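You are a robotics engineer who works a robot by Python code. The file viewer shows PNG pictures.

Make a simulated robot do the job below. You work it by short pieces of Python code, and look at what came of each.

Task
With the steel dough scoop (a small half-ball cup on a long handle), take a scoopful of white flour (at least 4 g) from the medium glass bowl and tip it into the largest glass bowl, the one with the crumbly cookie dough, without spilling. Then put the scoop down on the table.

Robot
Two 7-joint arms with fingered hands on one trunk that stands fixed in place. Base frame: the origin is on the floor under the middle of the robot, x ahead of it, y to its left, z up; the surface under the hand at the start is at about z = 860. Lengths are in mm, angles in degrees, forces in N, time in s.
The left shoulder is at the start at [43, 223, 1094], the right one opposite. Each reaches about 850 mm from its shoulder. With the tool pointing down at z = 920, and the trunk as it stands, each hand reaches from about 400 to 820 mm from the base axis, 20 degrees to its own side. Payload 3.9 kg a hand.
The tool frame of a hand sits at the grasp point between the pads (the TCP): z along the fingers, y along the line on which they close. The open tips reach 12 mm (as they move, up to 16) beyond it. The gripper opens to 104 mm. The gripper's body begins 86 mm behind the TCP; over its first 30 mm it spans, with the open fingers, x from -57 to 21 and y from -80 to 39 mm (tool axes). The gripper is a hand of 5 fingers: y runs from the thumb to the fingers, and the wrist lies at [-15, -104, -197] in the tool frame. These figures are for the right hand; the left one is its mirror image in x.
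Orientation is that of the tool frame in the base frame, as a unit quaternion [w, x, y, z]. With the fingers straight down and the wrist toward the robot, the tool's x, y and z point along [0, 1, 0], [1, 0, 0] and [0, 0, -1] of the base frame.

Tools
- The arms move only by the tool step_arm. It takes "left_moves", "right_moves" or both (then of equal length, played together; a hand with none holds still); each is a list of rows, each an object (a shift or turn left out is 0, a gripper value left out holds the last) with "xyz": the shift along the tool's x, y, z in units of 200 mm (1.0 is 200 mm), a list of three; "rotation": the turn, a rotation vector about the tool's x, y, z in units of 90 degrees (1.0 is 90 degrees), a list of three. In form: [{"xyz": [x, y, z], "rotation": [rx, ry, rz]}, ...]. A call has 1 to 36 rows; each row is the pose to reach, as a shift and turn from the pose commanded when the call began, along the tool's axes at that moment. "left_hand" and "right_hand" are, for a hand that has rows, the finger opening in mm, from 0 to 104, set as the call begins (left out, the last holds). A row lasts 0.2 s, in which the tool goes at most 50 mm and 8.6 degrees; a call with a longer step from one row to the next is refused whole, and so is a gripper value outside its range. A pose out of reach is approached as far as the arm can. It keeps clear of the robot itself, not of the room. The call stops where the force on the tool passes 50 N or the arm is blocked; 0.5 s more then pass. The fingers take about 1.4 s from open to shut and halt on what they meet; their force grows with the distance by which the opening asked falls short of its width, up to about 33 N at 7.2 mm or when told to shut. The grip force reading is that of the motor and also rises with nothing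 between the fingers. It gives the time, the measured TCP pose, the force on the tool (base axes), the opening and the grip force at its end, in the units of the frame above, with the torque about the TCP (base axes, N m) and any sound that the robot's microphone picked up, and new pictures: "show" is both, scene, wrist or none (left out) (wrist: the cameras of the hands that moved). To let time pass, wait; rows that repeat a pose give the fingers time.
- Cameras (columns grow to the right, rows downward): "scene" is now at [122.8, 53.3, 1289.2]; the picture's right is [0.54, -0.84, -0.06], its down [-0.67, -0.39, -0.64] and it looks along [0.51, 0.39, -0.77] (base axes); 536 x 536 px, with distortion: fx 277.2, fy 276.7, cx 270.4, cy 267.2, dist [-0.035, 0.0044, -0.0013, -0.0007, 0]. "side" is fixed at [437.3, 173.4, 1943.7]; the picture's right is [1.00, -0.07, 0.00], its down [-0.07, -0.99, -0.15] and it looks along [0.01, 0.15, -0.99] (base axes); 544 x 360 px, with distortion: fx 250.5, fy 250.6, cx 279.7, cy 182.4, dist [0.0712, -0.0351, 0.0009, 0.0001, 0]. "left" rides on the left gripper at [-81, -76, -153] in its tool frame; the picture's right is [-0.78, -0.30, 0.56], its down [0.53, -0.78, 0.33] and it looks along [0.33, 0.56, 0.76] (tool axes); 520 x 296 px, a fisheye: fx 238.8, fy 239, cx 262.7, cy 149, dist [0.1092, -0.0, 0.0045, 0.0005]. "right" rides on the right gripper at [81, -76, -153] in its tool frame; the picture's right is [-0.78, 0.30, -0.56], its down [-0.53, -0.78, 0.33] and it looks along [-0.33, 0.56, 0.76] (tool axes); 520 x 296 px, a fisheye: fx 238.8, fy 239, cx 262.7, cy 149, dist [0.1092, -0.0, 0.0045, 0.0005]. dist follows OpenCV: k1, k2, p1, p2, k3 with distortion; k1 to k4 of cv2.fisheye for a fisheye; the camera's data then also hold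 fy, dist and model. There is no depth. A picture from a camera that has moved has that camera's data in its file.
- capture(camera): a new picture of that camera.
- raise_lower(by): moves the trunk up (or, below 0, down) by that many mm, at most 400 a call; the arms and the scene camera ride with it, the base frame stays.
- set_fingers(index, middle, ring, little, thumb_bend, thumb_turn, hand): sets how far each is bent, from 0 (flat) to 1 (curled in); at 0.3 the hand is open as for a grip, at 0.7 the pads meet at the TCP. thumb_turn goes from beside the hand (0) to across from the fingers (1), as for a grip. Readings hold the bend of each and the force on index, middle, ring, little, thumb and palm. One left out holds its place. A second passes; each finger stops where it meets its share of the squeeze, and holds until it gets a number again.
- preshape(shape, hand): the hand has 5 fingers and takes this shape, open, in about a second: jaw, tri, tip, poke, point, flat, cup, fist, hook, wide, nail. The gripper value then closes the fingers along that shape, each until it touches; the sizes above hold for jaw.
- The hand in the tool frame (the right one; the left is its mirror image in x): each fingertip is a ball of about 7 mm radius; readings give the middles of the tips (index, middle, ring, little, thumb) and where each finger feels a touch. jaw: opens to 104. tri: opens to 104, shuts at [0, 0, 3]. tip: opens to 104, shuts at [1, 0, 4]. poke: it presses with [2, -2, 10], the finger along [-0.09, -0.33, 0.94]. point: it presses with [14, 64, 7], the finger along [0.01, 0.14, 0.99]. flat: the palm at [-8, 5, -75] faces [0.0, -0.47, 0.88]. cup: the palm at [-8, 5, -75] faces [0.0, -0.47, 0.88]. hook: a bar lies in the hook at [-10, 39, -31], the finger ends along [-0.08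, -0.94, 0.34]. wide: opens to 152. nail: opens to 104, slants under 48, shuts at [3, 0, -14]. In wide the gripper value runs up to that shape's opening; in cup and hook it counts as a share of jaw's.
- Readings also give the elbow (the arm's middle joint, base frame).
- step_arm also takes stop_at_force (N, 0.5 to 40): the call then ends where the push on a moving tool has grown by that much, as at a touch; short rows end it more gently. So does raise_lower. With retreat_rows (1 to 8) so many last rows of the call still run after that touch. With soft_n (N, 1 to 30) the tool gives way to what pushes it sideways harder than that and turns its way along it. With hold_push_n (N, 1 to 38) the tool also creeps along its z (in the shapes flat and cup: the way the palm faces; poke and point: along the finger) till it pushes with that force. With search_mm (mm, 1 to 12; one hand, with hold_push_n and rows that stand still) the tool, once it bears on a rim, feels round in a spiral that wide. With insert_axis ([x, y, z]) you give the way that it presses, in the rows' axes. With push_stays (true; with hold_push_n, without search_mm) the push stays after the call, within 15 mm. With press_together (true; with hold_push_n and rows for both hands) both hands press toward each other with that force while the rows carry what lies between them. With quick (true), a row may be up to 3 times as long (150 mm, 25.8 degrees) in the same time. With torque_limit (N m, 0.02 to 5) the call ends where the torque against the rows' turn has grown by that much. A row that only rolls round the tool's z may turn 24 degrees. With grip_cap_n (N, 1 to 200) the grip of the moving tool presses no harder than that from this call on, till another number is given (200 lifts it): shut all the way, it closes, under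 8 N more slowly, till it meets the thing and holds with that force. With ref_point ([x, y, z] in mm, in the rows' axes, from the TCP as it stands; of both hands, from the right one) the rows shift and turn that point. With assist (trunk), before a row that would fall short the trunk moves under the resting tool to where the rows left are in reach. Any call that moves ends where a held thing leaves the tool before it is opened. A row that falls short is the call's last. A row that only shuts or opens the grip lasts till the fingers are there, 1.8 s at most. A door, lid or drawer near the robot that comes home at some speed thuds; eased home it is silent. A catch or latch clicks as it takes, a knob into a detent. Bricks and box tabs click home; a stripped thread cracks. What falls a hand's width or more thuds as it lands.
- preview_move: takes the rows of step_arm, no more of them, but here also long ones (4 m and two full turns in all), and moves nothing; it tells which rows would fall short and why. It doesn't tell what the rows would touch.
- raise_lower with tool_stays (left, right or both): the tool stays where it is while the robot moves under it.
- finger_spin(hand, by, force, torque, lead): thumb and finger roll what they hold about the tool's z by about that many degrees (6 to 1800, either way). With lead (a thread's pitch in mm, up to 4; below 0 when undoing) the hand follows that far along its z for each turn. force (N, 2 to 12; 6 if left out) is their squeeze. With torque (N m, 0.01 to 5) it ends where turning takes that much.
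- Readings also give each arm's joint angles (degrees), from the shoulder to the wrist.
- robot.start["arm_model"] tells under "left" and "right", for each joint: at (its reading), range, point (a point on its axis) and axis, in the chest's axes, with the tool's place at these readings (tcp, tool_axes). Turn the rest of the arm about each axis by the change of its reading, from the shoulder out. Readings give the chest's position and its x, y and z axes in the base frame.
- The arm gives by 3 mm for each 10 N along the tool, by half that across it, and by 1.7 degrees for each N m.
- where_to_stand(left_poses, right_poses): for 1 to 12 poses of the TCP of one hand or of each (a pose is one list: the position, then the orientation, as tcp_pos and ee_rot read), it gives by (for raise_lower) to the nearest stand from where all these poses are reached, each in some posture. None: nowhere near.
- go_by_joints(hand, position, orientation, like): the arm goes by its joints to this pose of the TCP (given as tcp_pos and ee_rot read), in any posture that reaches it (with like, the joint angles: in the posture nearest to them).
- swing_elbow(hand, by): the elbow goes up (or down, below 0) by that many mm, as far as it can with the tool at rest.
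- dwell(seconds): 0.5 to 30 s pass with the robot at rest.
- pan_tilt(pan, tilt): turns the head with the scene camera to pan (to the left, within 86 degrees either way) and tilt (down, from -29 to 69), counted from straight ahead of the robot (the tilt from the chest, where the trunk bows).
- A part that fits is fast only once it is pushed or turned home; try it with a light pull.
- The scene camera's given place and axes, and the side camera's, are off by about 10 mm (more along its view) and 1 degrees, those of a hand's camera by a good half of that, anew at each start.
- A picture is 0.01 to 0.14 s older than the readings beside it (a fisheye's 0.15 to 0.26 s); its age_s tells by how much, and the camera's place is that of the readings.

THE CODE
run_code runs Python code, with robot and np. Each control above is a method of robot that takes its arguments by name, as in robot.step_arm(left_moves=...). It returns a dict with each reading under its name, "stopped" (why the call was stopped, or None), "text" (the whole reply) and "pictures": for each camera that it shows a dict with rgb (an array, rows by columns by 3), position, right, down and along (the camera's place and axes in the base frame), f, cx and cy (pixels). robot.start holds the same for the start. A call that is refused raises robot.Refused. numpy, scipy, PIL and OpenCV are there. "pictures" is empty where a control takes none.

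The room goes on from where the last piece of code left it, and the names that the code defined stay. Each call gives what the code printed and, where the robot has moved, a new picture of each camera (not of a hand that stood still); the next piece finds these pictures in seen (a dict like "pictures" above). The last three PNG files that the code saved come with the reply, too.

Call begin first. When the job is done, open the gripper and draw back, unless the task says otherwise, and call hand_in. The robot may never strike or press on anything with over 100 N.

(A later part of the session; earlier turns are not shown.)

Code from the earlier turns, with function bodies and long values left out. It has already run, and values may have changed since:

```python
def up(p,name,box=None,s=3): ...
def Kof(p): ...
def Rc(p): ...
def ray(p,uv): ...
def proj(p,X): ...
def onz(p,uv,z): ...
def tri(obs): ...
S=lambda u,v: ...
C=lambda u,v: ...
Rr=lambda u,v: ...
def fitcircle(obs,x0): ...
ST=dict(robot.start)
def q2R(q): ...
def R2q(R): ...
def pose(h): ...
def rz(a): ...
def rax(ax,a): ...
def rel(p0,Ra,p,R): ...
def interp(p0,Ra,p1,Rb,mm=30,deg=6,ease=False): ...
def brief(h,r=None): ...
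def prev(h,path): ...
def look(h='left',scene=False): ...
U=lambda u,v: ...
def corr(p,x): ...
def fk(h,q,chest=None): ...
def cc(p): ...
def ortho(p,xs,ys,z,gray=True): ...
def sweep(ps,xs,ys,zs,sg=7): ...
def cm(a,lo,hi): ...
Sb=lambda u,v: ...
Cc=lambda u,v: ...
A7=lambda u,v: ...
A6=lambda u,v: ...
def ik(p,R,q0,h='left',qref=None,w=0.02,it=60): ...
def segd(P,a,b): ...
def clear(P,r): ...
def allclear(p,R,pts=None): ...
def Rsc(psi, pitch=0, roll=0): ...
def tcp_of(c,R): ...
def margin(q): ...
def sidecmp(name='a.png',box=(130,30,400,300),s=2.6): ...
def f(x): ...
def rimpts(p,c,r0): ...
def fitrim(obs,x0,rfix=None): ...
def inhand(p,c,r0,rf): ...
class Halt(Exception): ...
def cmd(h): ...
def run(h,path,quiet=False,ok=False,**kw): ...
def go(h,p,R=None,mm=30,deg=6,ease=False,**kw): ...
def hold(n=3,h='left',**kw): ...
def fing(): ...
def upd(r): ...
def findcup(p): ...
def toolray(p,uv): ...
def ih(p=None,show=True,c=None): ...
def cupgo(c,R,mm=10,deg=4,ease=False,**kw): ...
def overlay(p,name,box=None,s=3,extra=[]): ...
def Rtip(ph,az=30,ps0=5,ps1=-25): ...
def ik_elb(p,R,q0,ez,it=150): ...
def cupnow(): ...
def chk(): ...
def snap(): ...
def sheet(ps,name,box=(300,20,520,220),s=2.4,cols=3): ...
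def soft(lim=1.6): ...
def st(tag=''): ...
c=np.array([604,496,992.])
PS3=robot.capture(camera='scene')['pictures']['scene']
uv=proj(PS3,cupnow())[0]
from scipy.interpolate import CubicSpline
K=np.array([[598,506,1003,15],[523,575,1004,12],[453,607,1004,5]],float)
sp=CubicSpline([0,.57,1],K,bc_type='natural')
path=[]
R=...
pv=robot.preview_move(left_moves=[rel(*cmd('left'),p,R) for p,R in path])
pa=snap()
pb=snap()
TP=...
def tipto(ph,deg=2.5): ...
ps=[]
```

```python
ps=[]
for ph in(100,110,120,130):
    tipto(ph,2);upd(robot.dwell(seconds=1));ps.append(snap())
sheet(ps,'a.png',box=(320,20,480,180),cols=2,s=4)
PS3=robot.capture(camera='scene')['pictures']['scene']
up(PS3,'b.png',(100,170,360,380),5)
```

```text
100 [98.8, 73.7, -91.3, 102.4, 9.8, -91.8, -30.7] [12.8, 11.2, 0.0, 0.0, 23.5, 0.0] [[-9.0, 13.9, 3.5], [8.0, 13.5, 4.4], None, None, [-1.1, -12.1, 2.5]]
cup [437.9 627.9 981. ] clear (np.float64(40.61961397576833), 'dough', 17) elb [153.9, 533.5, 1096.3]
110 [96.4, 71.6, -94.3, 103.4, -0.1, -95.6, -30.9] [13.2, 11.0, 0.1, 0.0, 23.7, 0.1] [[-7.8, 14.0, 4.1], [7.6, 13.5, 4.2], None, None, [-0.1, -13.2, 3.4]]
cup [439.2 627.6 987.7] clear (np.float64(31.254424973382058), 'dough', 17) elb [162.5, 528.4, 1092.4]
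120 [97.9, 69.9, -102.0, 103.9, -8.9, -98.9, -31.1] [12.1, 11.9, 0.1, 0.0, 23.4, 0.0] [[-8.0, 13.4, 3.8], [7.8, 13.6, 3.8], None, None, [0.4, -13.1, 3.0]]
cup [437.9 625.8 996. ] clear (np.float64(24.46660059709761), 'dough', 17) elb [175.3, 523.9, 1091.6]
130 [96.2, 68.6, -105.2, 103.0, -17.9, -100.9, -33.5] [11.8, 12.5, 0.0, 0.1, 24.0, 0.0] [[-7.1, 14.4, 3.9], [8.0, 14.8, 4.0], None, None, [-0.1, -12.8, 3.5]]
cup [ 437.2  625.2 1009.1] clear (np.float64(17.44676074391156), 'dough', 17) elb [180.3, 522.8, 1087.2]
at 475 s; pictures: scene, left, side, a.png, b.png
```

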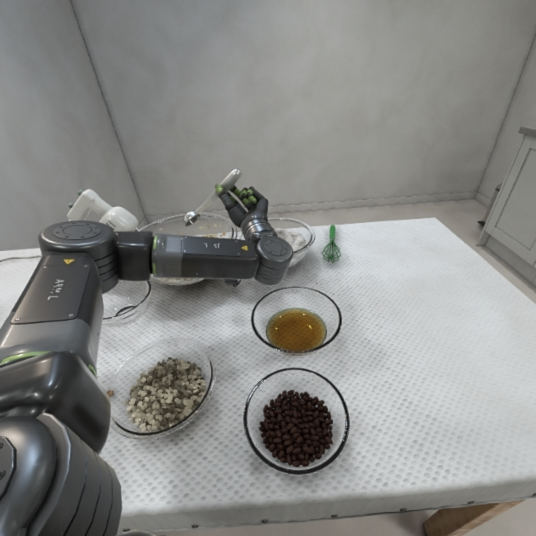

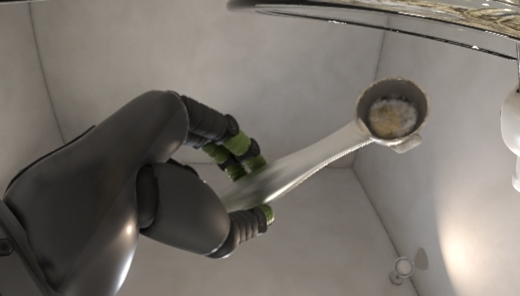

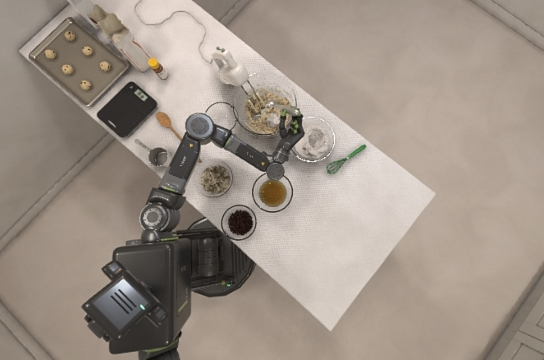

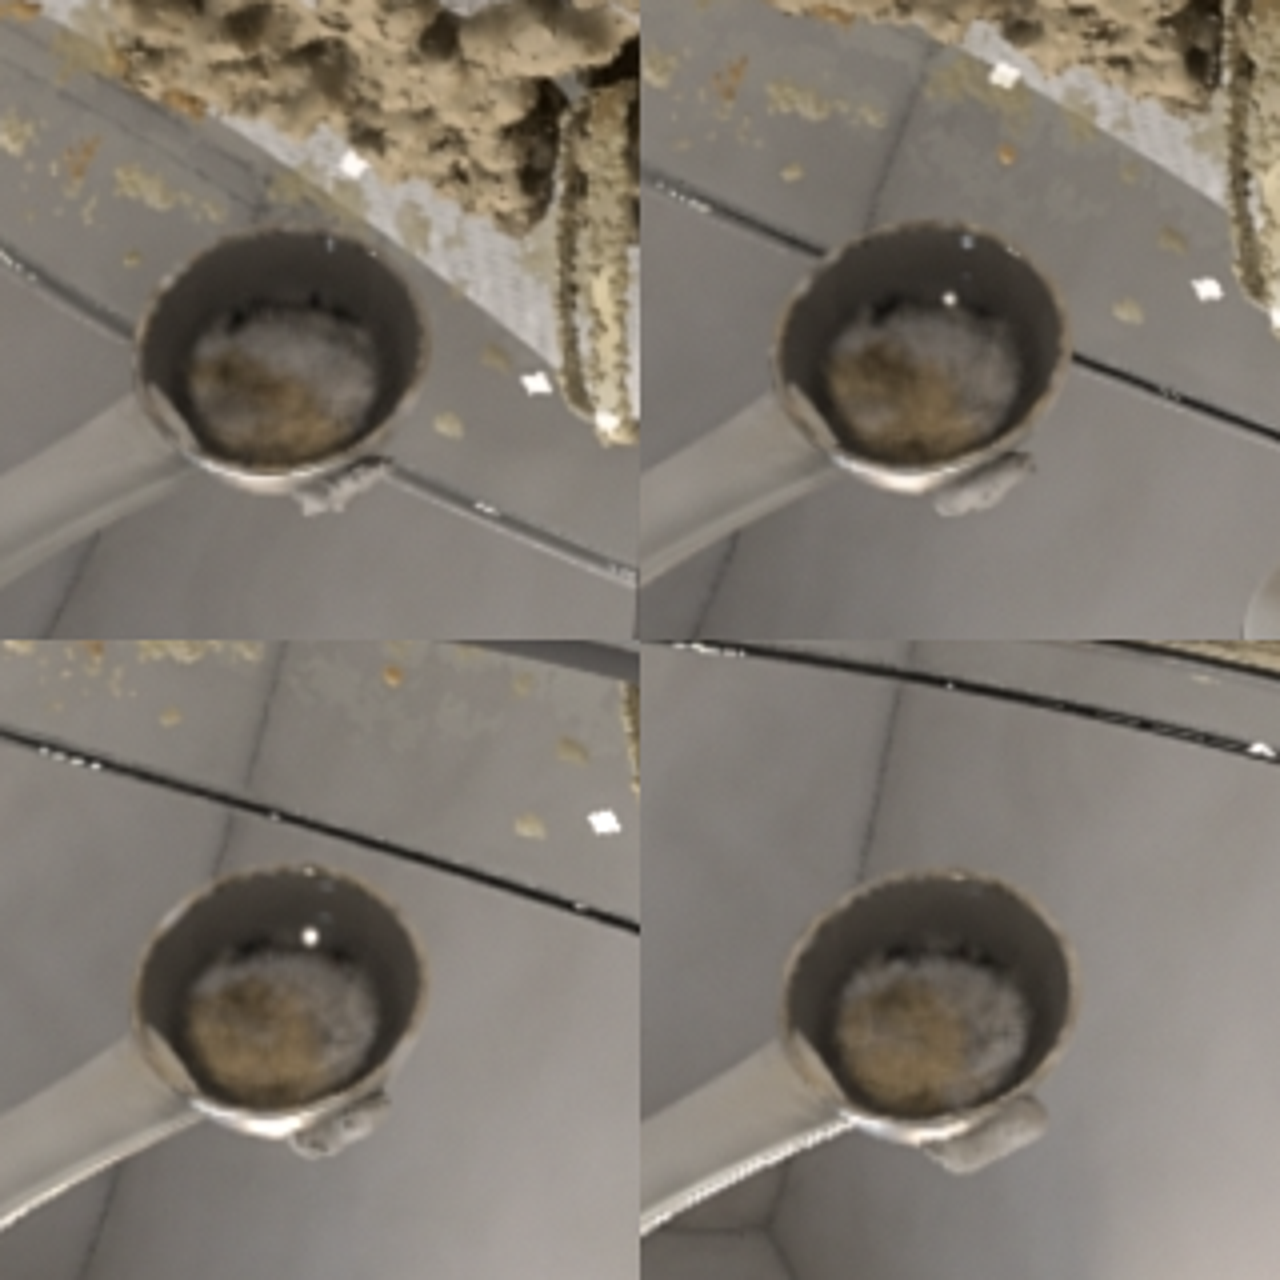

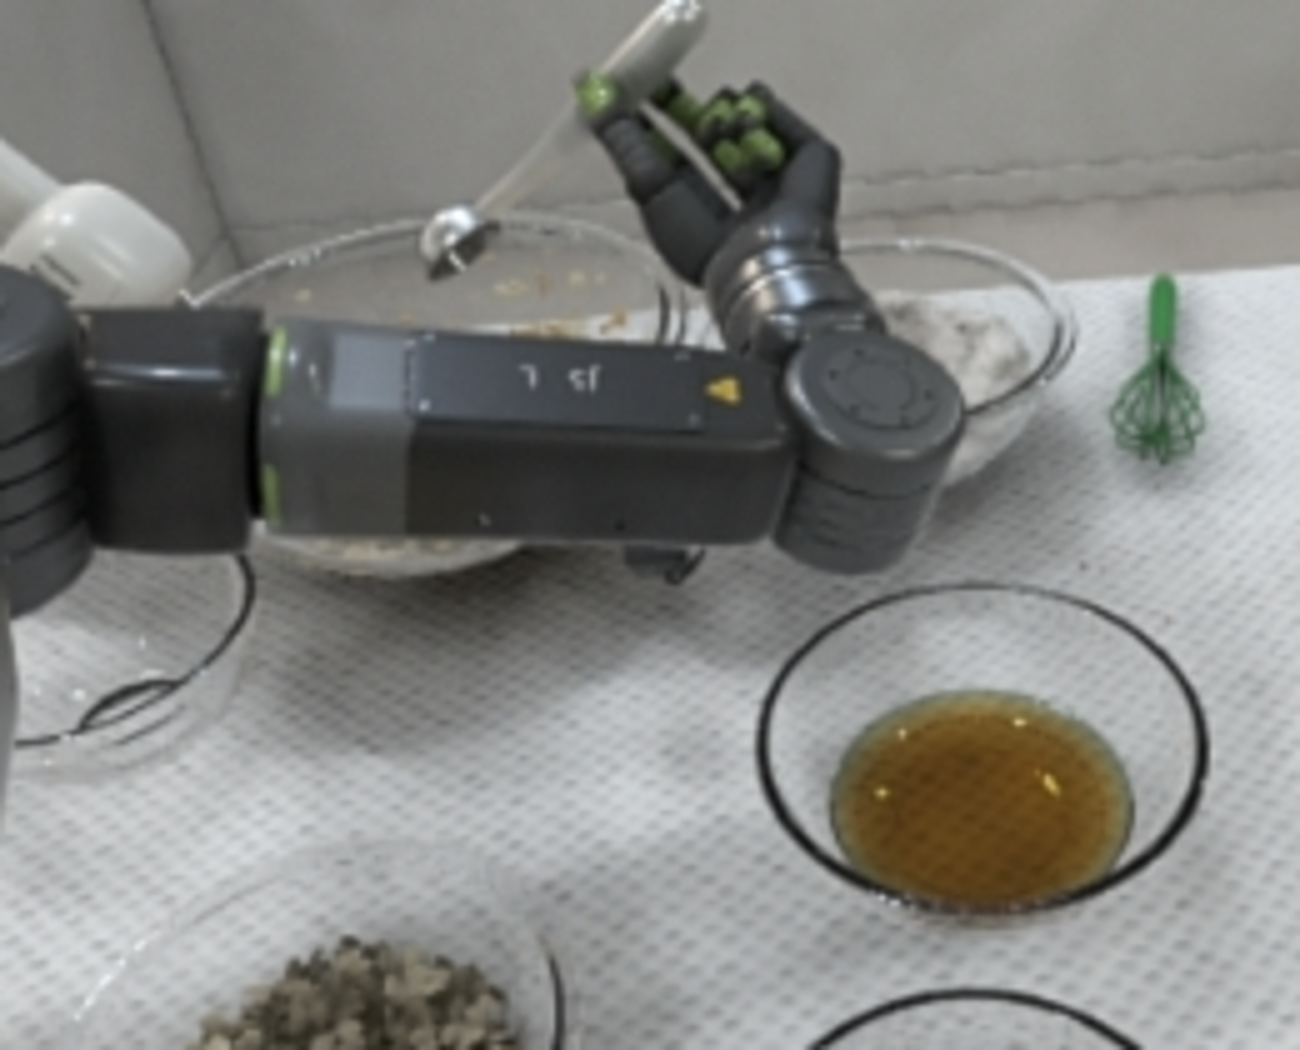

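```python
ps=[]
for ph in(120,110,100,90,75,60,45,30):
    R=Rtip(ph);cupgo(TP[ph],R,mm=5,deg=3.5,quiet=True);chk()
    if ST['left_elbow'][2]<1060: upd(robot.swing_elbow(hand='left',by=float(1085-ST['left_elbow'][2])))
    if ph in(90,60,45,30): ps.append(snap())
fing()
sheet(ps,'a.png',box=(300,0,520,200),cols=2,s=3)
```

```text
cup [436.3 625.8 998.7] clear (np.float64(25.173028679666757), 'dough', 17) elb [174.5, 524.6, 1090.8]
cup [439.3 626.2 988.2] clear (np.float64(32.438639274845954), 'dough', 17) elb [160.4, 525.9, 1093.3]
cup [437.8 626.6 980.6] clear (np.float64(41.44933135076516), 'dough', 17) elb [154.5, 530.3, 1097.7]
cup [438.8 627.7 974.6] clear (np.float64(51.85689831115634), 'dough', 17) elb [144.0, 533.6, 1100.5]
cup [437.6 630.6 964.5] clear (np.float64(60.85112685426621), 'dough', 5) elb [135.1, 537.9, 1104.2]
cup [436.4 629.6 965.2] clear (np.float64(62.24560869749635), 'beat', 23) elb [134.1, 539.4, 1113.6]
cup [440.5 624.7 970.1] clear (np.float64(59.06447576413355), 'beat', 23) elb [140.5, 534.3, 1113.3]
cup [442.  621.8 980.8] clear (np.float64(55.58566538471996), 'beat', 23) elb [144.8, 534.8, 1117.4]
w 17.9 g 25.3 ff [11.8, 12.7, 0.0, 0.0, 24.1, 0.0] tips [[-8.1, 18.3, 3.8], [8.0, 18.3, 4.8], [-0.2, -18.0, 3.3]] touch [[-7.6, 13.5, 4.0], [8.0, 13.5, 4.0], None, None, [-0.2, -13.1, 2.5]] mF None stop None
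at 486 s; pictures: scene, left, side, a.png
```

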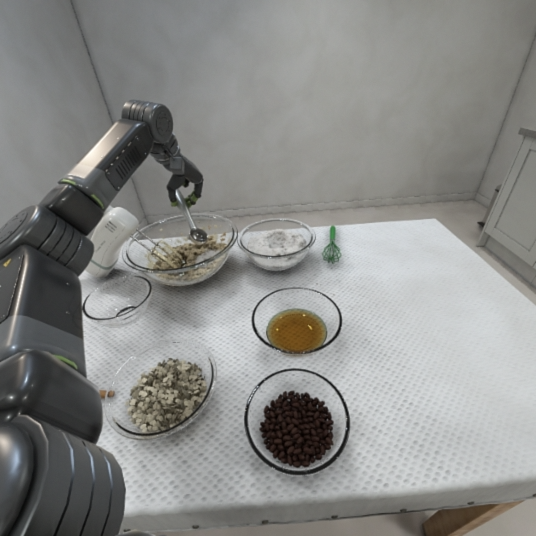

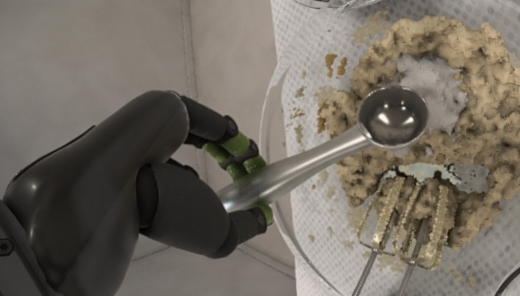

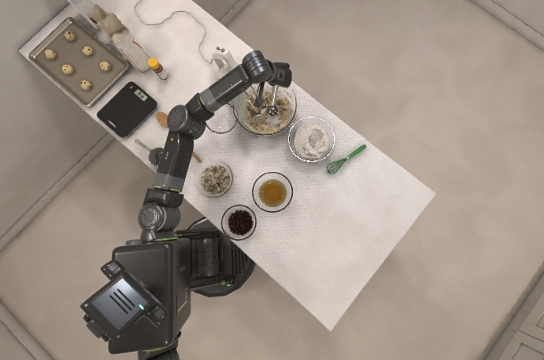

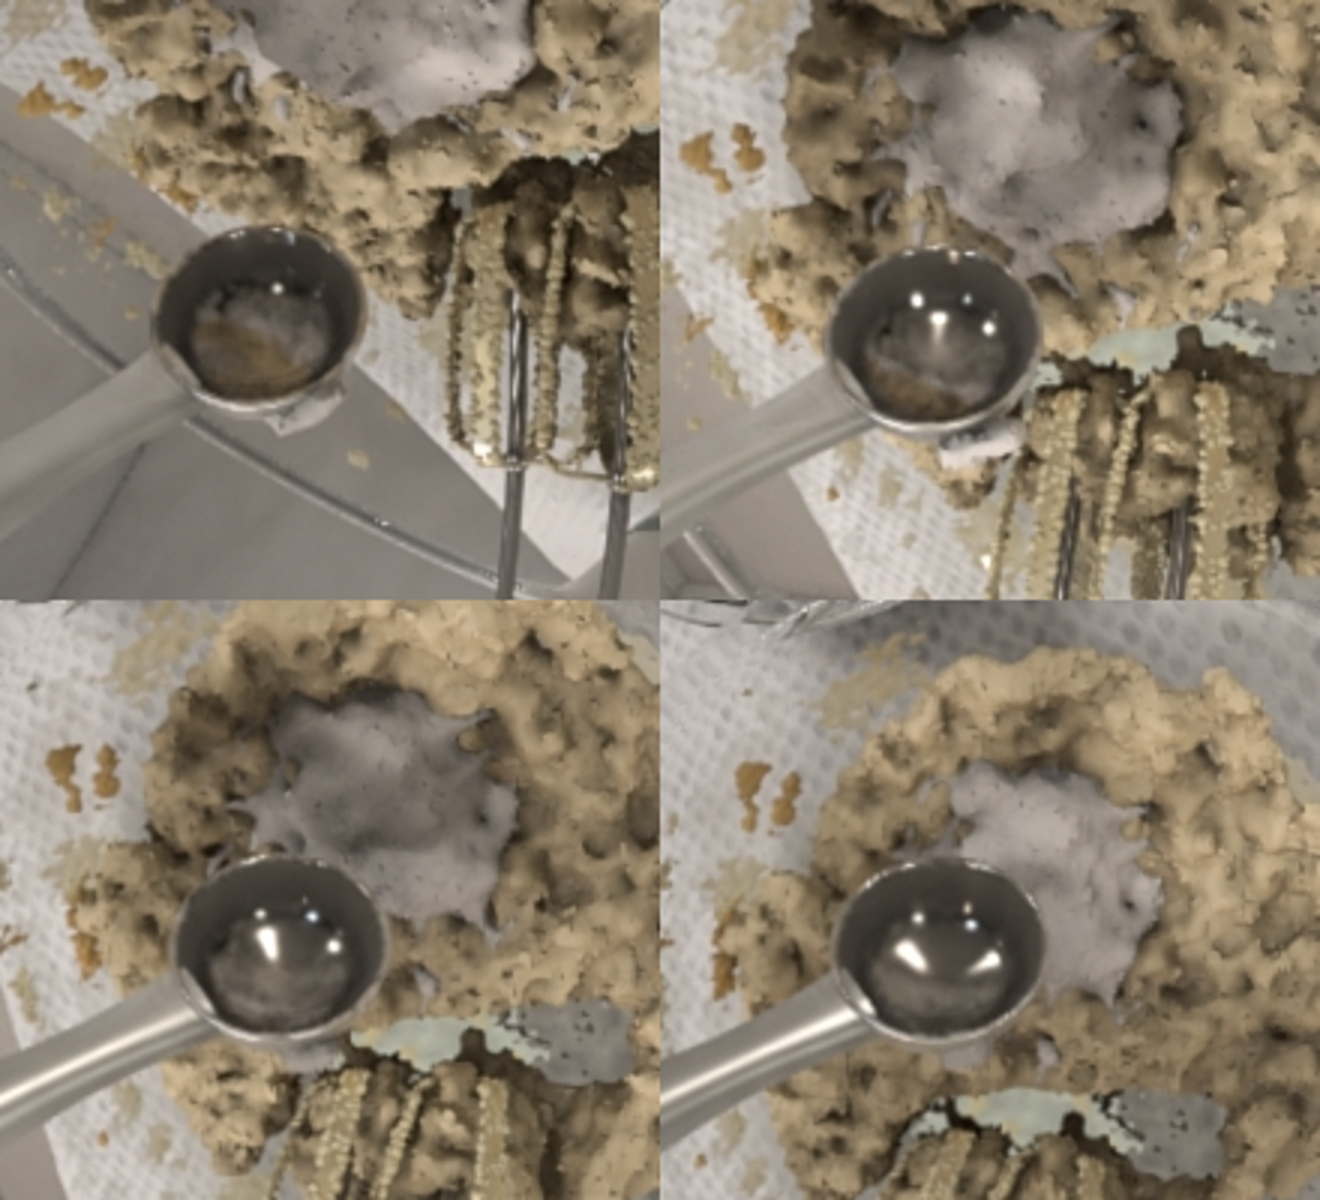

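```python
ps=[]
for ph in(15,0):
    cupgo(TP[ph],Rtip(ph),mm=5,deg=3,quiet=True);chk();ps.append(snap())
c=np.array([456,610,1004.]);R=Rsc(5,12,-15);print(allclear(tcp_of(c,R),R))
cupgo(c,R,mm=5,deg=3,quiet=True);chk();ps.append(snap())
path=[(tcp_of(c+np.array(d),R),R) for d in((0,0,10),(0,0,0))*4+((0,0,0),)]
run('left',path,quiet=True);upd(robot.dwell(seconds=2));fing();ps.append(snap())
sheet(ps,'a.png',box=(320,40,480,190),cols=2,s=4)
PS3=robot.capture(camera='scene')['pictures']['scene'];uv=proj(PS3,cupnow())[0]
up(PS3,'b.png',(int(uv[0])-60,int(uv[1])-35,int(uv[0])+50,int(uv[1])+60),11)
```

```text
cup [447.9 615.2 994.4] clear (np.float64(50.143344372504615), 'beat', 11) elb [133.5, 538.0, 1115.7]
cup [ 451.6  604.4 1004.6] clear (np.float64(31.566533127043527), 'beat', 11) elb [111.6, 544.8, 1103.2]
(np.float64(39.88303024981394), 'beat', 12)
cup [ 458.   611.1 1003.2] clear (np.float64(40.27710786437602), 'beat', 12) elb [40.8, 550.9, 1099.5]
w 18.1 g 24.7 ff [11.7, 12.0, 0.1, 0.1, 23.7, 0.0] tips [[-8.1, 18.3, 3.8], [8.0, 18.3, 4.8], [-1.0, -18.5, 3.4]] touch [[-9.6, 14.3, 3.1], [8.1, 14.5, 4.0], None, None, [-1.3, -12.7, 2.4]] mF [-0.09, -0.07, -1.12] stop None
at 497 s; pictures: scene, left, side, a.png, b.png
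```

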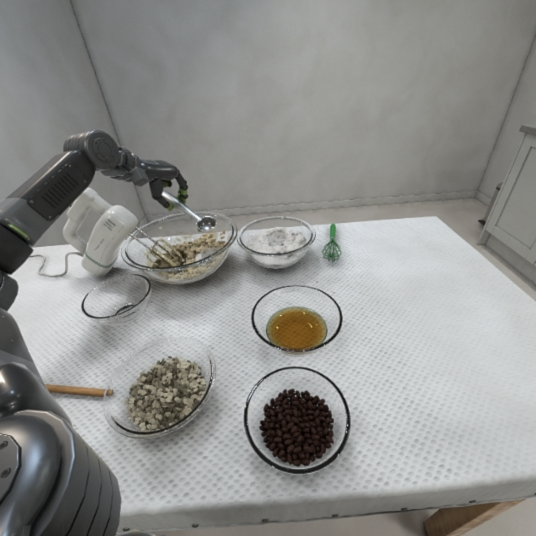

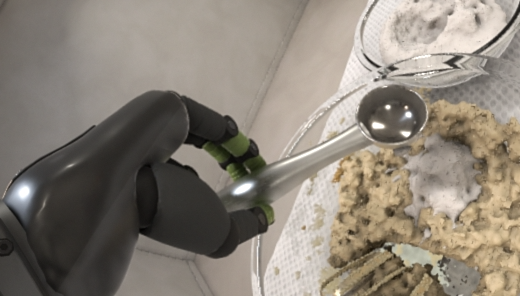

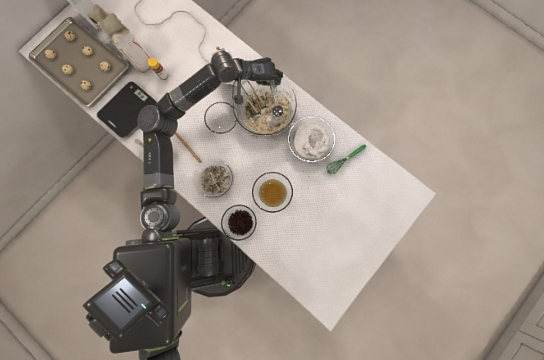

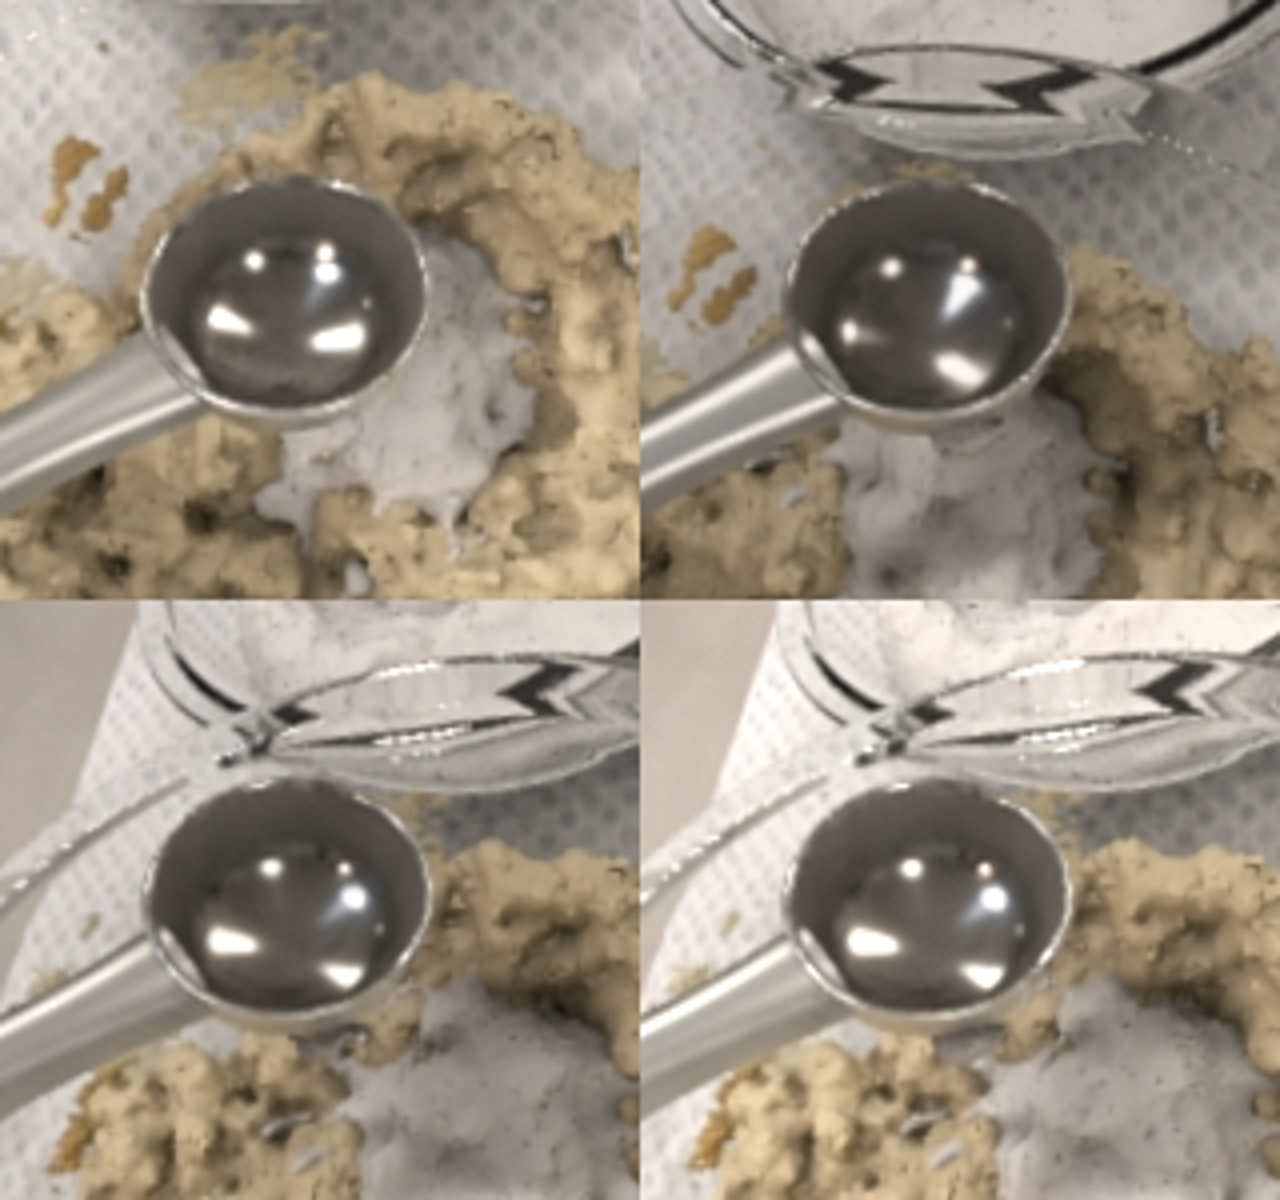

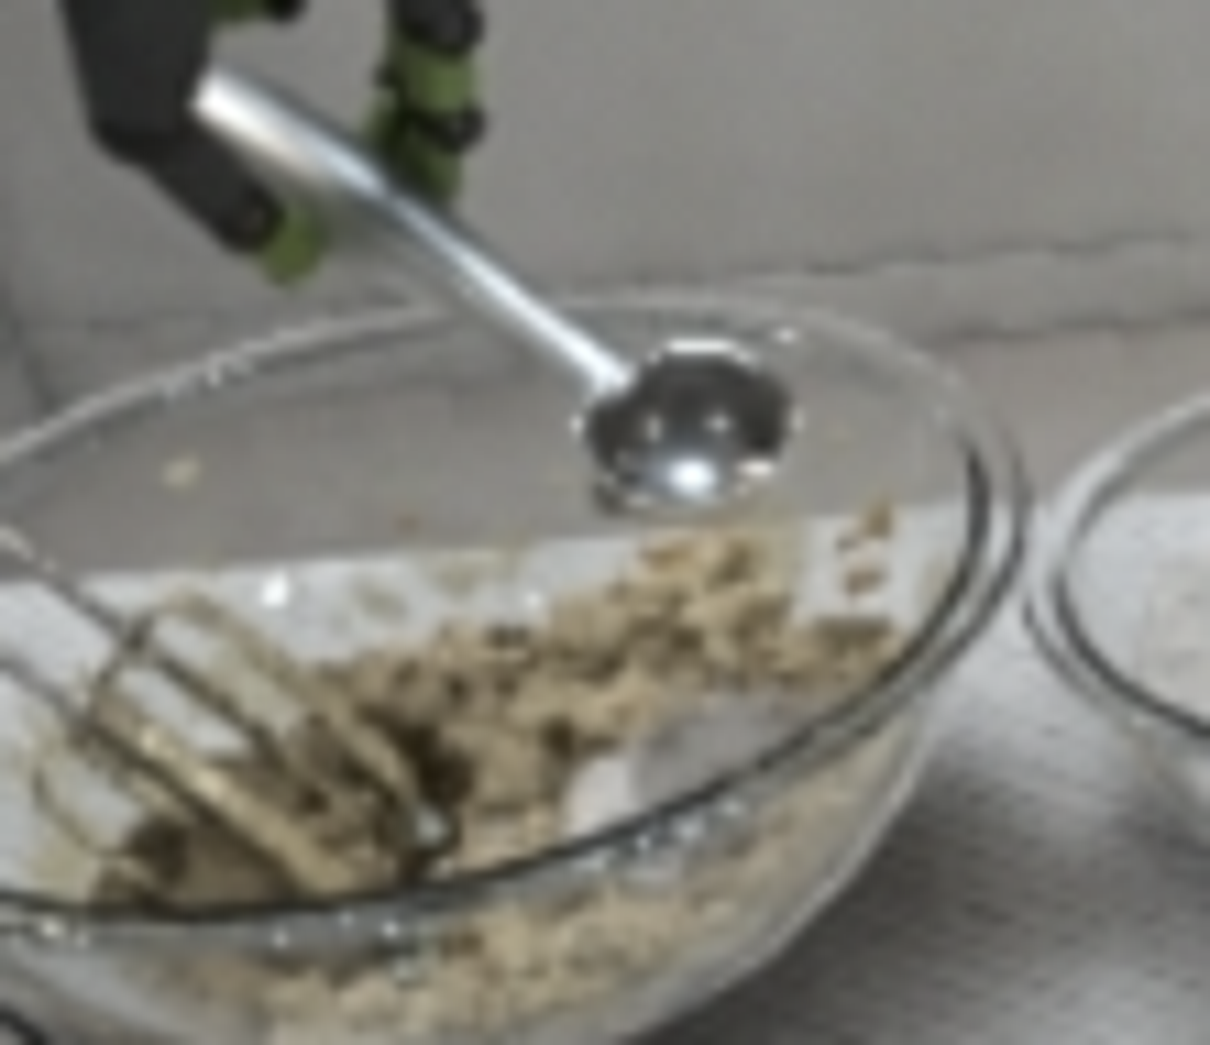

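```python
brief('left')
ps=[]
c=np.array([445,620,985.]);R=Rtip(30)
cupgo(c,R,mm=5,deg=3,quiet=True);brief('left');chk();ps.append(snap())
for d in(R[:,1]*14,R[:,0]*14-R[:,2]*8,-R[:,2]*12+R[:,1]*10):
    path=[(tcp_of(c+d*k,R),R) for k in(1,0)*5+(0,)]
    run('left',path,quiet=True);upd(robot.dwell(seconds=1));fing();ps.append(snap())
sheet(ps,'a.png',box=(320,40,480,190),cols=2,s=4)
```

```text
left t 496.5 stop None p [ 447.1  714.8 1027.1] x [-0.09  0.97  0.21] z [ 0.24  0.23 -0.94] F [0.2, 0.5, -1.0] T [0.05, 0.01, 0.03] w 18.1 g 24.7 J [94.2, 94.0, -67.9, 72.3, 91.8, -56.0, -24.6] elb [41.5, 551.1, 1097.7]
left t 499.7 stop None p [ 466.8  714.8 1029.8] x [0.18 0.88 0.43] z [-0.19  0.46 -0.87] F [-0.9, 0.6, -1.1] T [0.02, -0.04, 0.02] w 18.1 g 25.1 J [101.7, 73.7, -66.6, 57.2, 65.4, -83.3, -37.6] elb [148.2, 531.4, 1116.7]
cup [445.6 620.  983.8] clear (np.float64(60.522963308117994), 'beat', 23) elb [148.2, 531.4, 1116.7]
w 18.1 g 25.1 ff [12.0, 11.8, 0.1, 0.0, 23.3, 0.0] tips [[-8.1, 18.3, 3.8], [8.0, 18.3, 4.8], [-1.0, -18.5, 3.4]] touch [[-8.5, 14.1, 3.6], [8.1, 13.8, 4.1], None, None, [-1.0, -12.7, 3.6]] mF [0.0, -0.07, -1.05] stop None
w 17.9 g 25.2 ff [11.7, 10.6, 0.0, 0.1, 22.5, 0.1] tips [[-11.5, 18.0, 3.4], [9.1, 17.9, 3.7], [-1.0, -18.5, 3.4]] touch [[-9.5, 13.4, 3.6], [9.1, 13.4, 3.9], None, None, [-1.4, -13.4, 2.8]] mF [-0.25, 0.16, -0.94] stop None
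w 18.2 g 25.0 ff [12.5, 10.6, 0.1, 0.0, 22.7, 0.0] tips [[-8.5, 17.8, 3.7], [9.1, 17.9, 3.7], [-1.0, -18.5, 3.4]] touch [[-8.9, 13.9, 3.5], [9.2, 13.8, 3.9], None, None, [-0.4, -13.3, 2.9]] mF [0.19, -0.25, -1.23] stop None
at 511 s; pictures: scene, left, side, a.png
```

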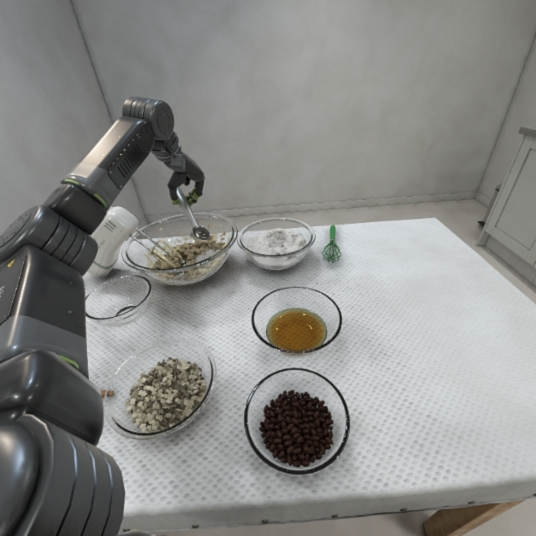

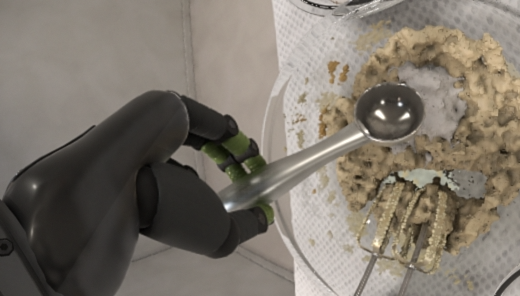

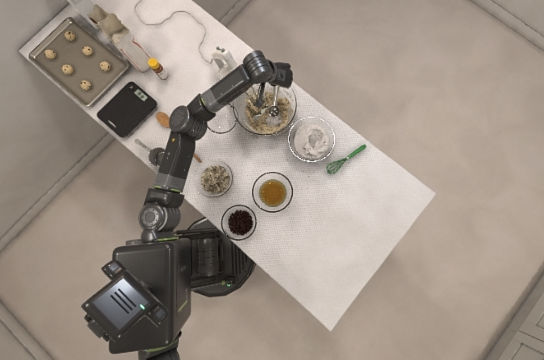

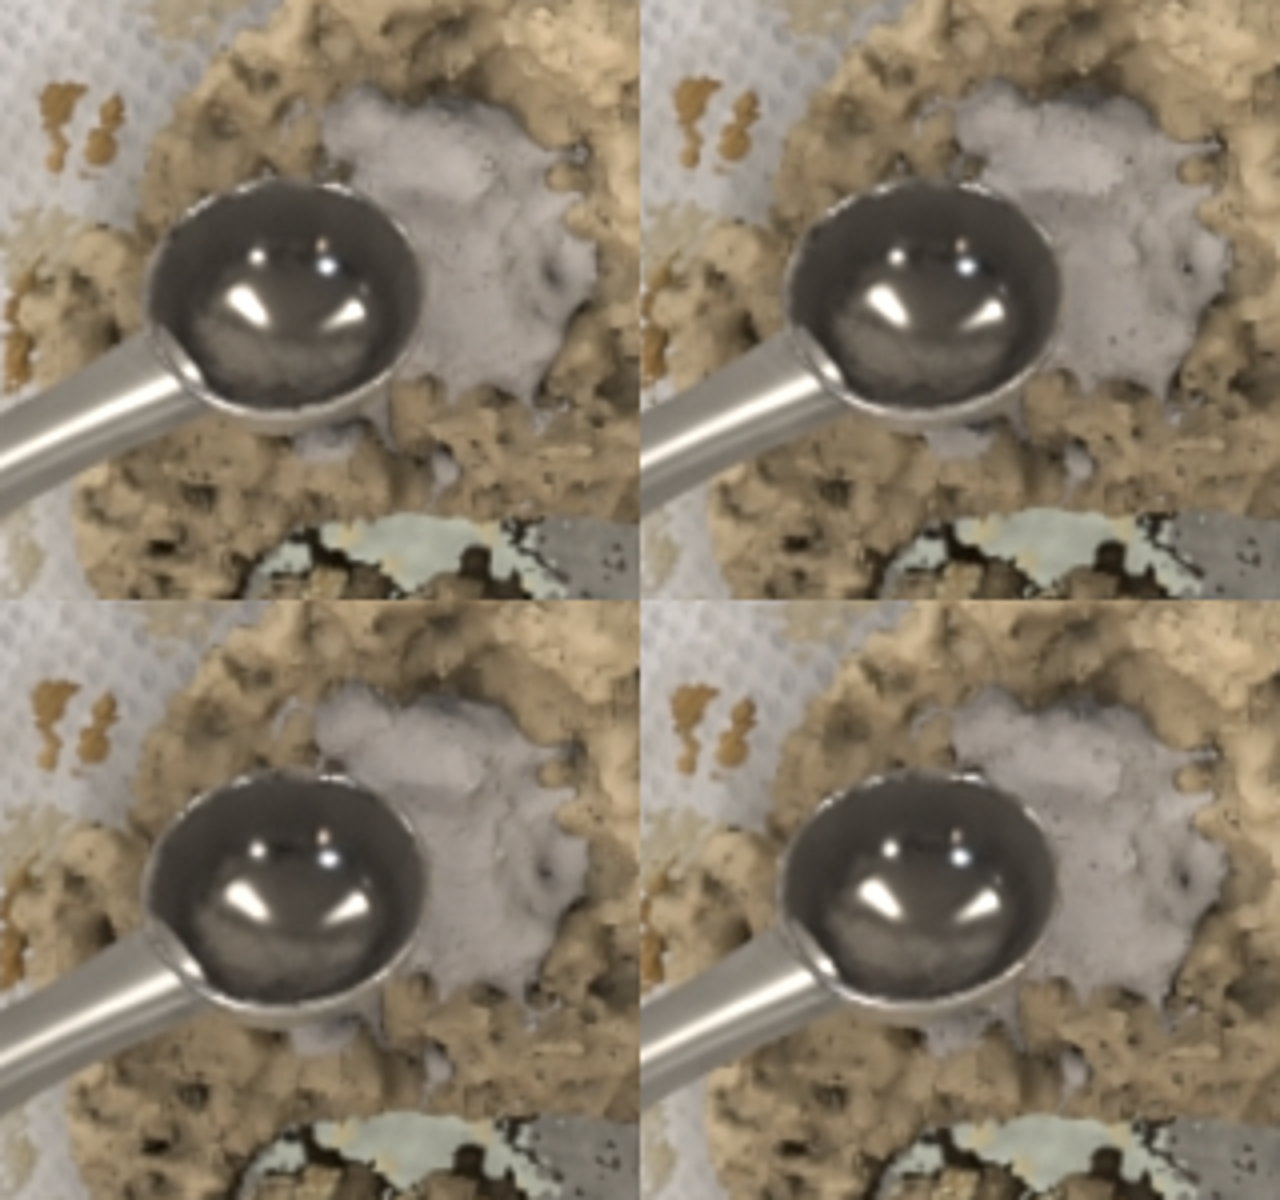

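```python
q=np.array(ST['left_joint angles'])
SEQ=[((450,612,1010),15,20,0),((450,615,1025),45,15,-10),((448,618,1030),50,10,-35),((446,620,1035),55,5,-60)]
pth=[]
for c,ps_,pit,rol in SEQ:
    R=Rsc(ps_,pit,rol);p=tcp_of(c,R);q,e,pts=ik_elb(p,R,q,1105);pth.append((p,R))
    print(c,ps_,pit,rol,q.round(),round(e,1),pts[3].round(),pts[5].round(),allclear(p,R,pts))
prev('left',pth);
```

```text
(450, 612, 1010) 15 20 0 [107.  87. -73.  75.  66. -79.  -8.] 0.0 [  78.  548. 1105.] [ 338.  631. 1237.] (np.float64(44.46450491141404), 'beat', 2)
(450, 615, 1025) 45 15 -10 [ 90.  96. -60.  95.  53. -84.  32.] 0.0 [  26.  550. 1105.] [ 303.  570. 1227.] (np.float64(2.7618871758702284), 'mixer', 18)
(448, 618, 1030) 50 10 -35 [ 93. 112. -76. 115.  31. -62.  59.] 0.0 [ -57.  534. 1105.] [ 242.  533. 1152.] (np.float64(-4.166764932509707), 'mixer', 18)
(446, 620, 1035) 55 5 -60 [ 90. 116. -94. 123. -15. -64.  99.] 0.0 [ -79.  526. 1105.] [ 219.  507. 1055.] (np.float64(-4.9291201937823175), 'mixer', 18)
every row is in reach
left fingertips at the last pose, as now bent (base frame): [[374.0, 687.0, 1059.0], [359.0, 697.0, 1060.0], [306.0, 647.0, 1077.0], [294.0, 649.0, 1079.0], [355.0, 678.0, 1029.0]]
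at 511 s; pictures: scene, side
```

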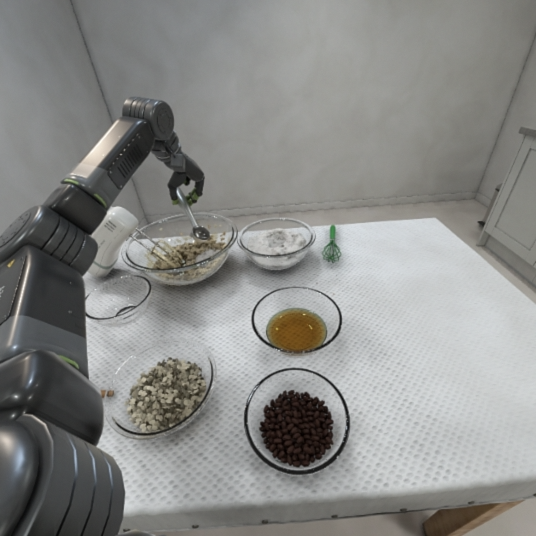

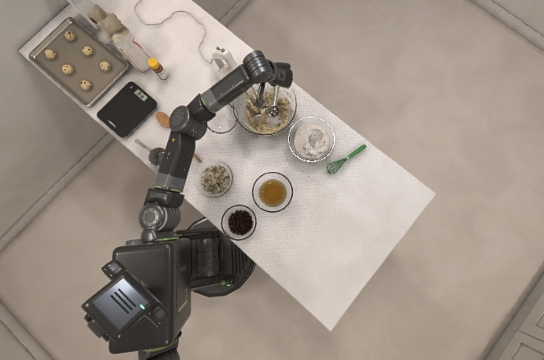

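```python
SEQ=[((460,602,1012),5,10,0),((523,572,1015),12,5,0),((594,506,1020),20,0,0),((594,506,1030),35,0,-30),((594,506,1040),42,0,-60)]
q=np.array(ST['left_joint angles']);okk=True
for c,ps_,pit,rol in SEQ:
    R=Rsc(ps_,pit,rol);p=tcp_of(c,R);q,e,pts=ik_elb(p,R,q,1105);cl=allclear(p,R,pts);okk&=cl[0]>25
    print(c,ps_,pit,rol,q.round(),round(e,1),pts[3].round(),pts[5].round(),cl)
ps=[]
if okk:
    for c,ps_,pit,rol in SEQ:
        cupgo(c,Rsc(ps_,pit,rol),mm=8,deg=3,ease=True,quiet=True);chk();ps.append(snap())
    brief('left');fing();upd(robot.dwell(seconds=2));ps.append(snap())
    sheet(ps,'a.png',box=(320,40,480,190),cols=3,s=3)
```

```text
(460, 602, 1012) 5 10 0 [100.  82. -64.  60.  80. -77. -23.] 0.0 [ 108.  544. 1105.] [ 350.  679. 1228.] (np.float64(53.90328890603587), 'beat', 11)
(523, 572, 1015) 12 5 0 [ 98.  75. -63.  56.  75. -77. -11.] 0.0 [ 148.  533. 1105.] [ 400.  653. 1222.] (np.float64(44.46203891723511), 'dough', 23)
(594, 506, 1020) 20 0 0 [ 98.  68. -66.  61.  71. -76.  10.] 0.0 [ 182.  520. 1105.] [ 455.  586. 1217.] (np.float64(38.332535459363044), 'dough', 19)
(594, 506, 1030) 35 0 -30 [ 138.   88. -123.  101.   38.  -57.   62.] 0.0 [  74.  549. 1105.] [ 370.  499. 1149.] (np.float64(43.74713084947377), 'dough', 2)
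(594, 506, 1040) 42 0 -60 [ 178.   87. -181.  113.  -14.  -68.  104.] 0.0 [  66.  549. 1105.] [ 347.  448. 1049.] (np.float64(43.588829695177346), 'dough', 11)
cup [ 459.7  602.1 1012.8] clear (np.float64(53.859568813832695), 'beat', 11) elb [107.1, 545.4, 1106.1]
cup [ 522.7  572.1 1015.6] clear (np.float64(45.11460948176375), 'dough', 23) elb [143.2, 533.2, 1105.2]
cup [ 595.5  505.7 1019.3] clear (np.float64(38.63926531842614), 'dough', 19) elb [183.3, 519.0, 1107.0]
cup [ 594.2  506.8 1030.1] clear (np.float64(43.9828764103796), 'dough', 2) elb [75.1, 548.3, 1095.5]
cup [ 591.2  504.  1040.1] clear (np.float64(43.28406312376919), 'dough', 11) elb [62.9, 552.5, 1090.9]
left t 529.0 stop None p [ 519.9  584.5 1040.8] x [-0.67  0.74 -0.01] z [ 0.64  0.58 -0.5 ] F [-0.7, -0.7, -0.9] T [0.03, 0.04, -0.05] w 18.7 g 25.1 J [75.2, 89.8, -76.8, 113.6, -13.9, -67.3, 101.2] elb [62.9, 552.5, 1090.9]
w 18.7 g 25.1 ff [13.5, 10.3, 0.0, 0.1, 24.2, 0.1] tips [[-8.6, 17.8, 3.9], [7.7, 16.5, 3.5], [-1.5, -17.9, 2.5]] touch [[-8.4, 12.7, 3.5], [8.2, 13.3, 4.2], None, None, [-0.7, -13.5, 3.2]] mF None stop None
at 531 s; pictures: scene, left, side, a.png
```

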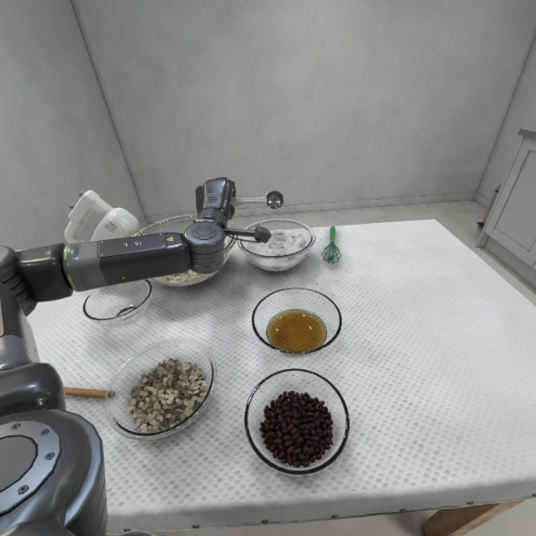

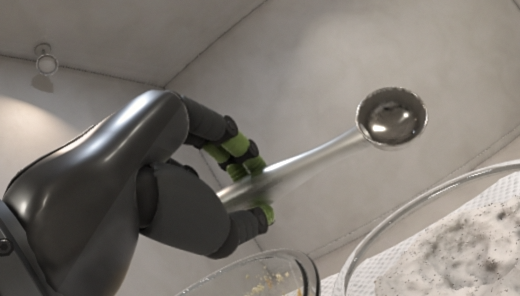

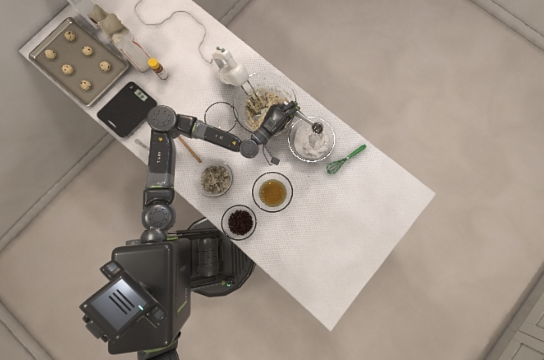

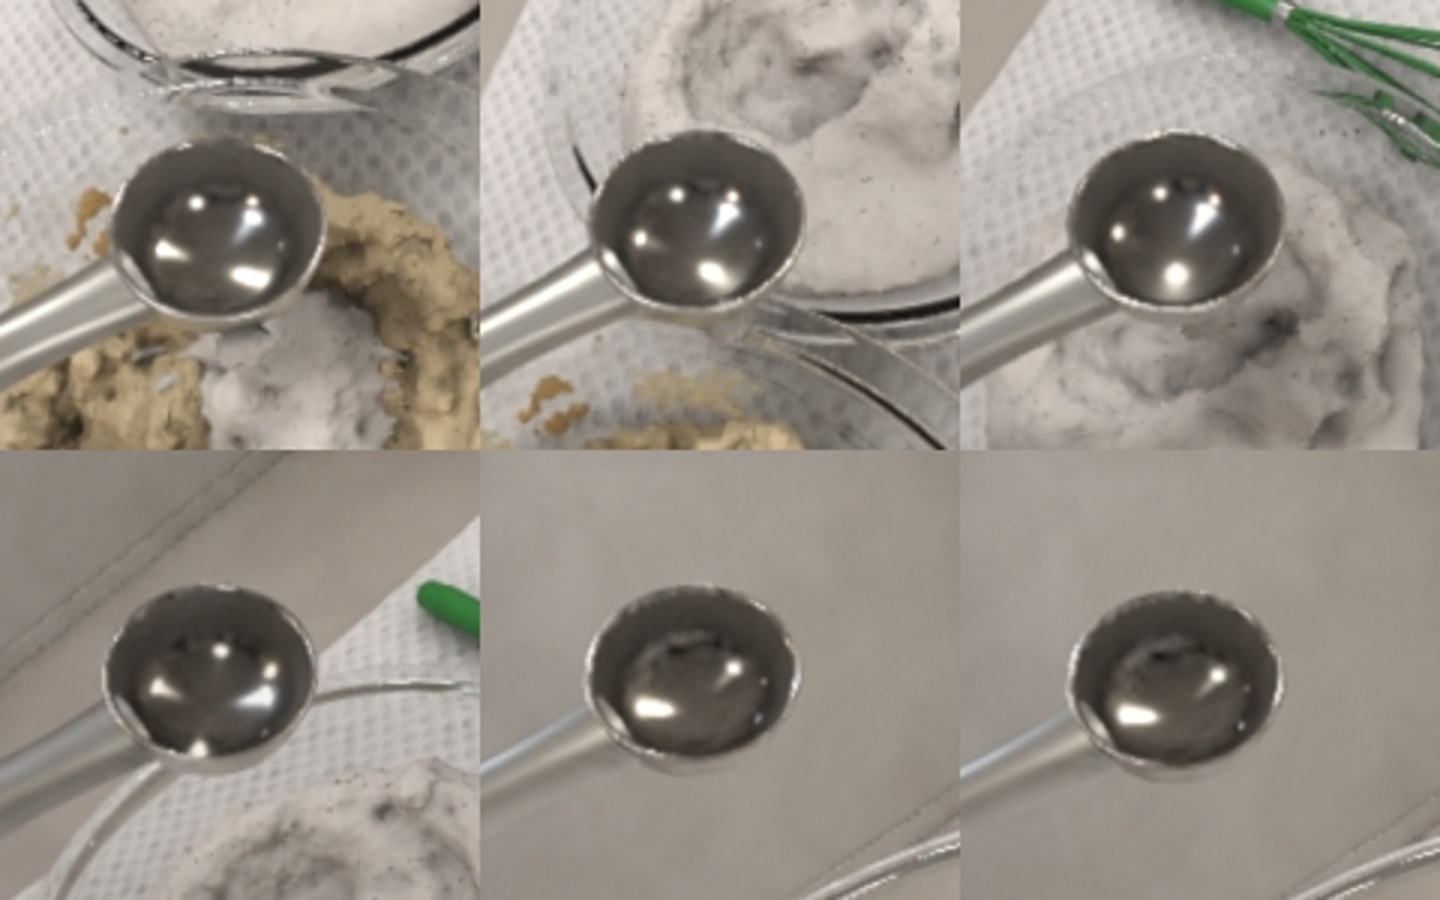

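```python
for c,ps_,pit,rol in(((594,506,1030),35,0,-30),((594,500,1020),20,0,0)):
    cupgo(c,Rsc(ps_,pit,rol),mm=8,deg=3.5,ease=True,quiet=True);chk()
brief('left')
pth=[(tcp_of(c,Rsc(ps_)),Rsc(ps_)) for c,ps_ in(((610,330,1005),10),((590,150,950),-10),((528,-46,905),-29),((528,-46,880),-29))]
r=prev('left',pth)
if r['text'].startswith('every row'):
    for c,ps_ in(((610,330,1005),10),((590,150,950),-10),((528,-46,905),-29)):
        cupgo(c,Rsc(ps_),mm=20,deg=4,ease=True,quiet=True);chk()
    brief('left');fing();p,o=ih();up(p,'a.png',None,2.5)
```

```text
cup [ 593.5  505.3 1030.6] clear (np.float64(44.039149759784), 'dough', 2) elb [74.7, 548.5, 1093.4]
cup [ 596.   500.4 1020.7] clear (np.float64(39.76275602449168), 'dough', 19) elb [182.8, 521.3, 1106.8]
left t 537.5 stop None p [ 560.4  601.9 1021. ] x [-0.34  0.94  0.  ] z [ 0.  0. -1.] F [-0.1, -0.3, 0.0] T [0.05, 0.01, 0.01] w 18.0 g 24.8 J [95.6, 68.2, -63.0, 63.1, 69.5, -76.7, 11.5] elb [182.8, 521.3, 1106.8]
every row is in reach
left fingertips at the last pose, as now bent (base frame): [[591.0, 31.0, 877.0], [600.0, 45.0, 877.0], [589.0, 71.0, 947.0], [593.0, 83.0, 952.0], [564.0, 55.0, 878.0]]
cup [ 611.4  330.7 1005.9] clear (np.float64(46.88770967268603), 'flour', 21) elb [213.2, 501.2, 1093.2]
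cup [589.9 149.1 948.8] clear (np.float64(72.70004798977823), 'table', 20) elb [270.1, 457.2, 1071.8]
cup [529.4 -45.1 905.4] clear (np.float64(29.900060036321975), 'table', 20) elb [333.2, 362.9, 1047.5]
left t 549.0 stop None p [582.7  48.3 905.9] x [0.48 0.88 0.  ] z [-0.    0.01 -1.  ] F [-0.3, 1.2, -0.7] T [0.0, -0.06, -0.02] w 18.0 g 24.9 J [85.4, 28.5, -73.3, 91.7, 60.7, -70.2, 33.2] elb [333.2, 362.9, 1047.5]
w 18.0 g 24.9 ff [12.4, 11.5, 0.1, 0.0, 23.7, 0.0] tips [[-9.4, 17.2, 3.6], [8.2, 16.9, 4.3], [-1.5, -17.9, 2.5]] touch [[-9.4, 12.3, 4.1], [7.3, 14.5, 3.7], None, None, [-0.8, -12.8, 2.5]] mF None stop None
px [395.3 128.8] cup [-97.2 -20.9 -11.7] n [ 0.76 -0.19 -0.62] 1.13
at 550 s; pictures: scene, left, side, a.png
```

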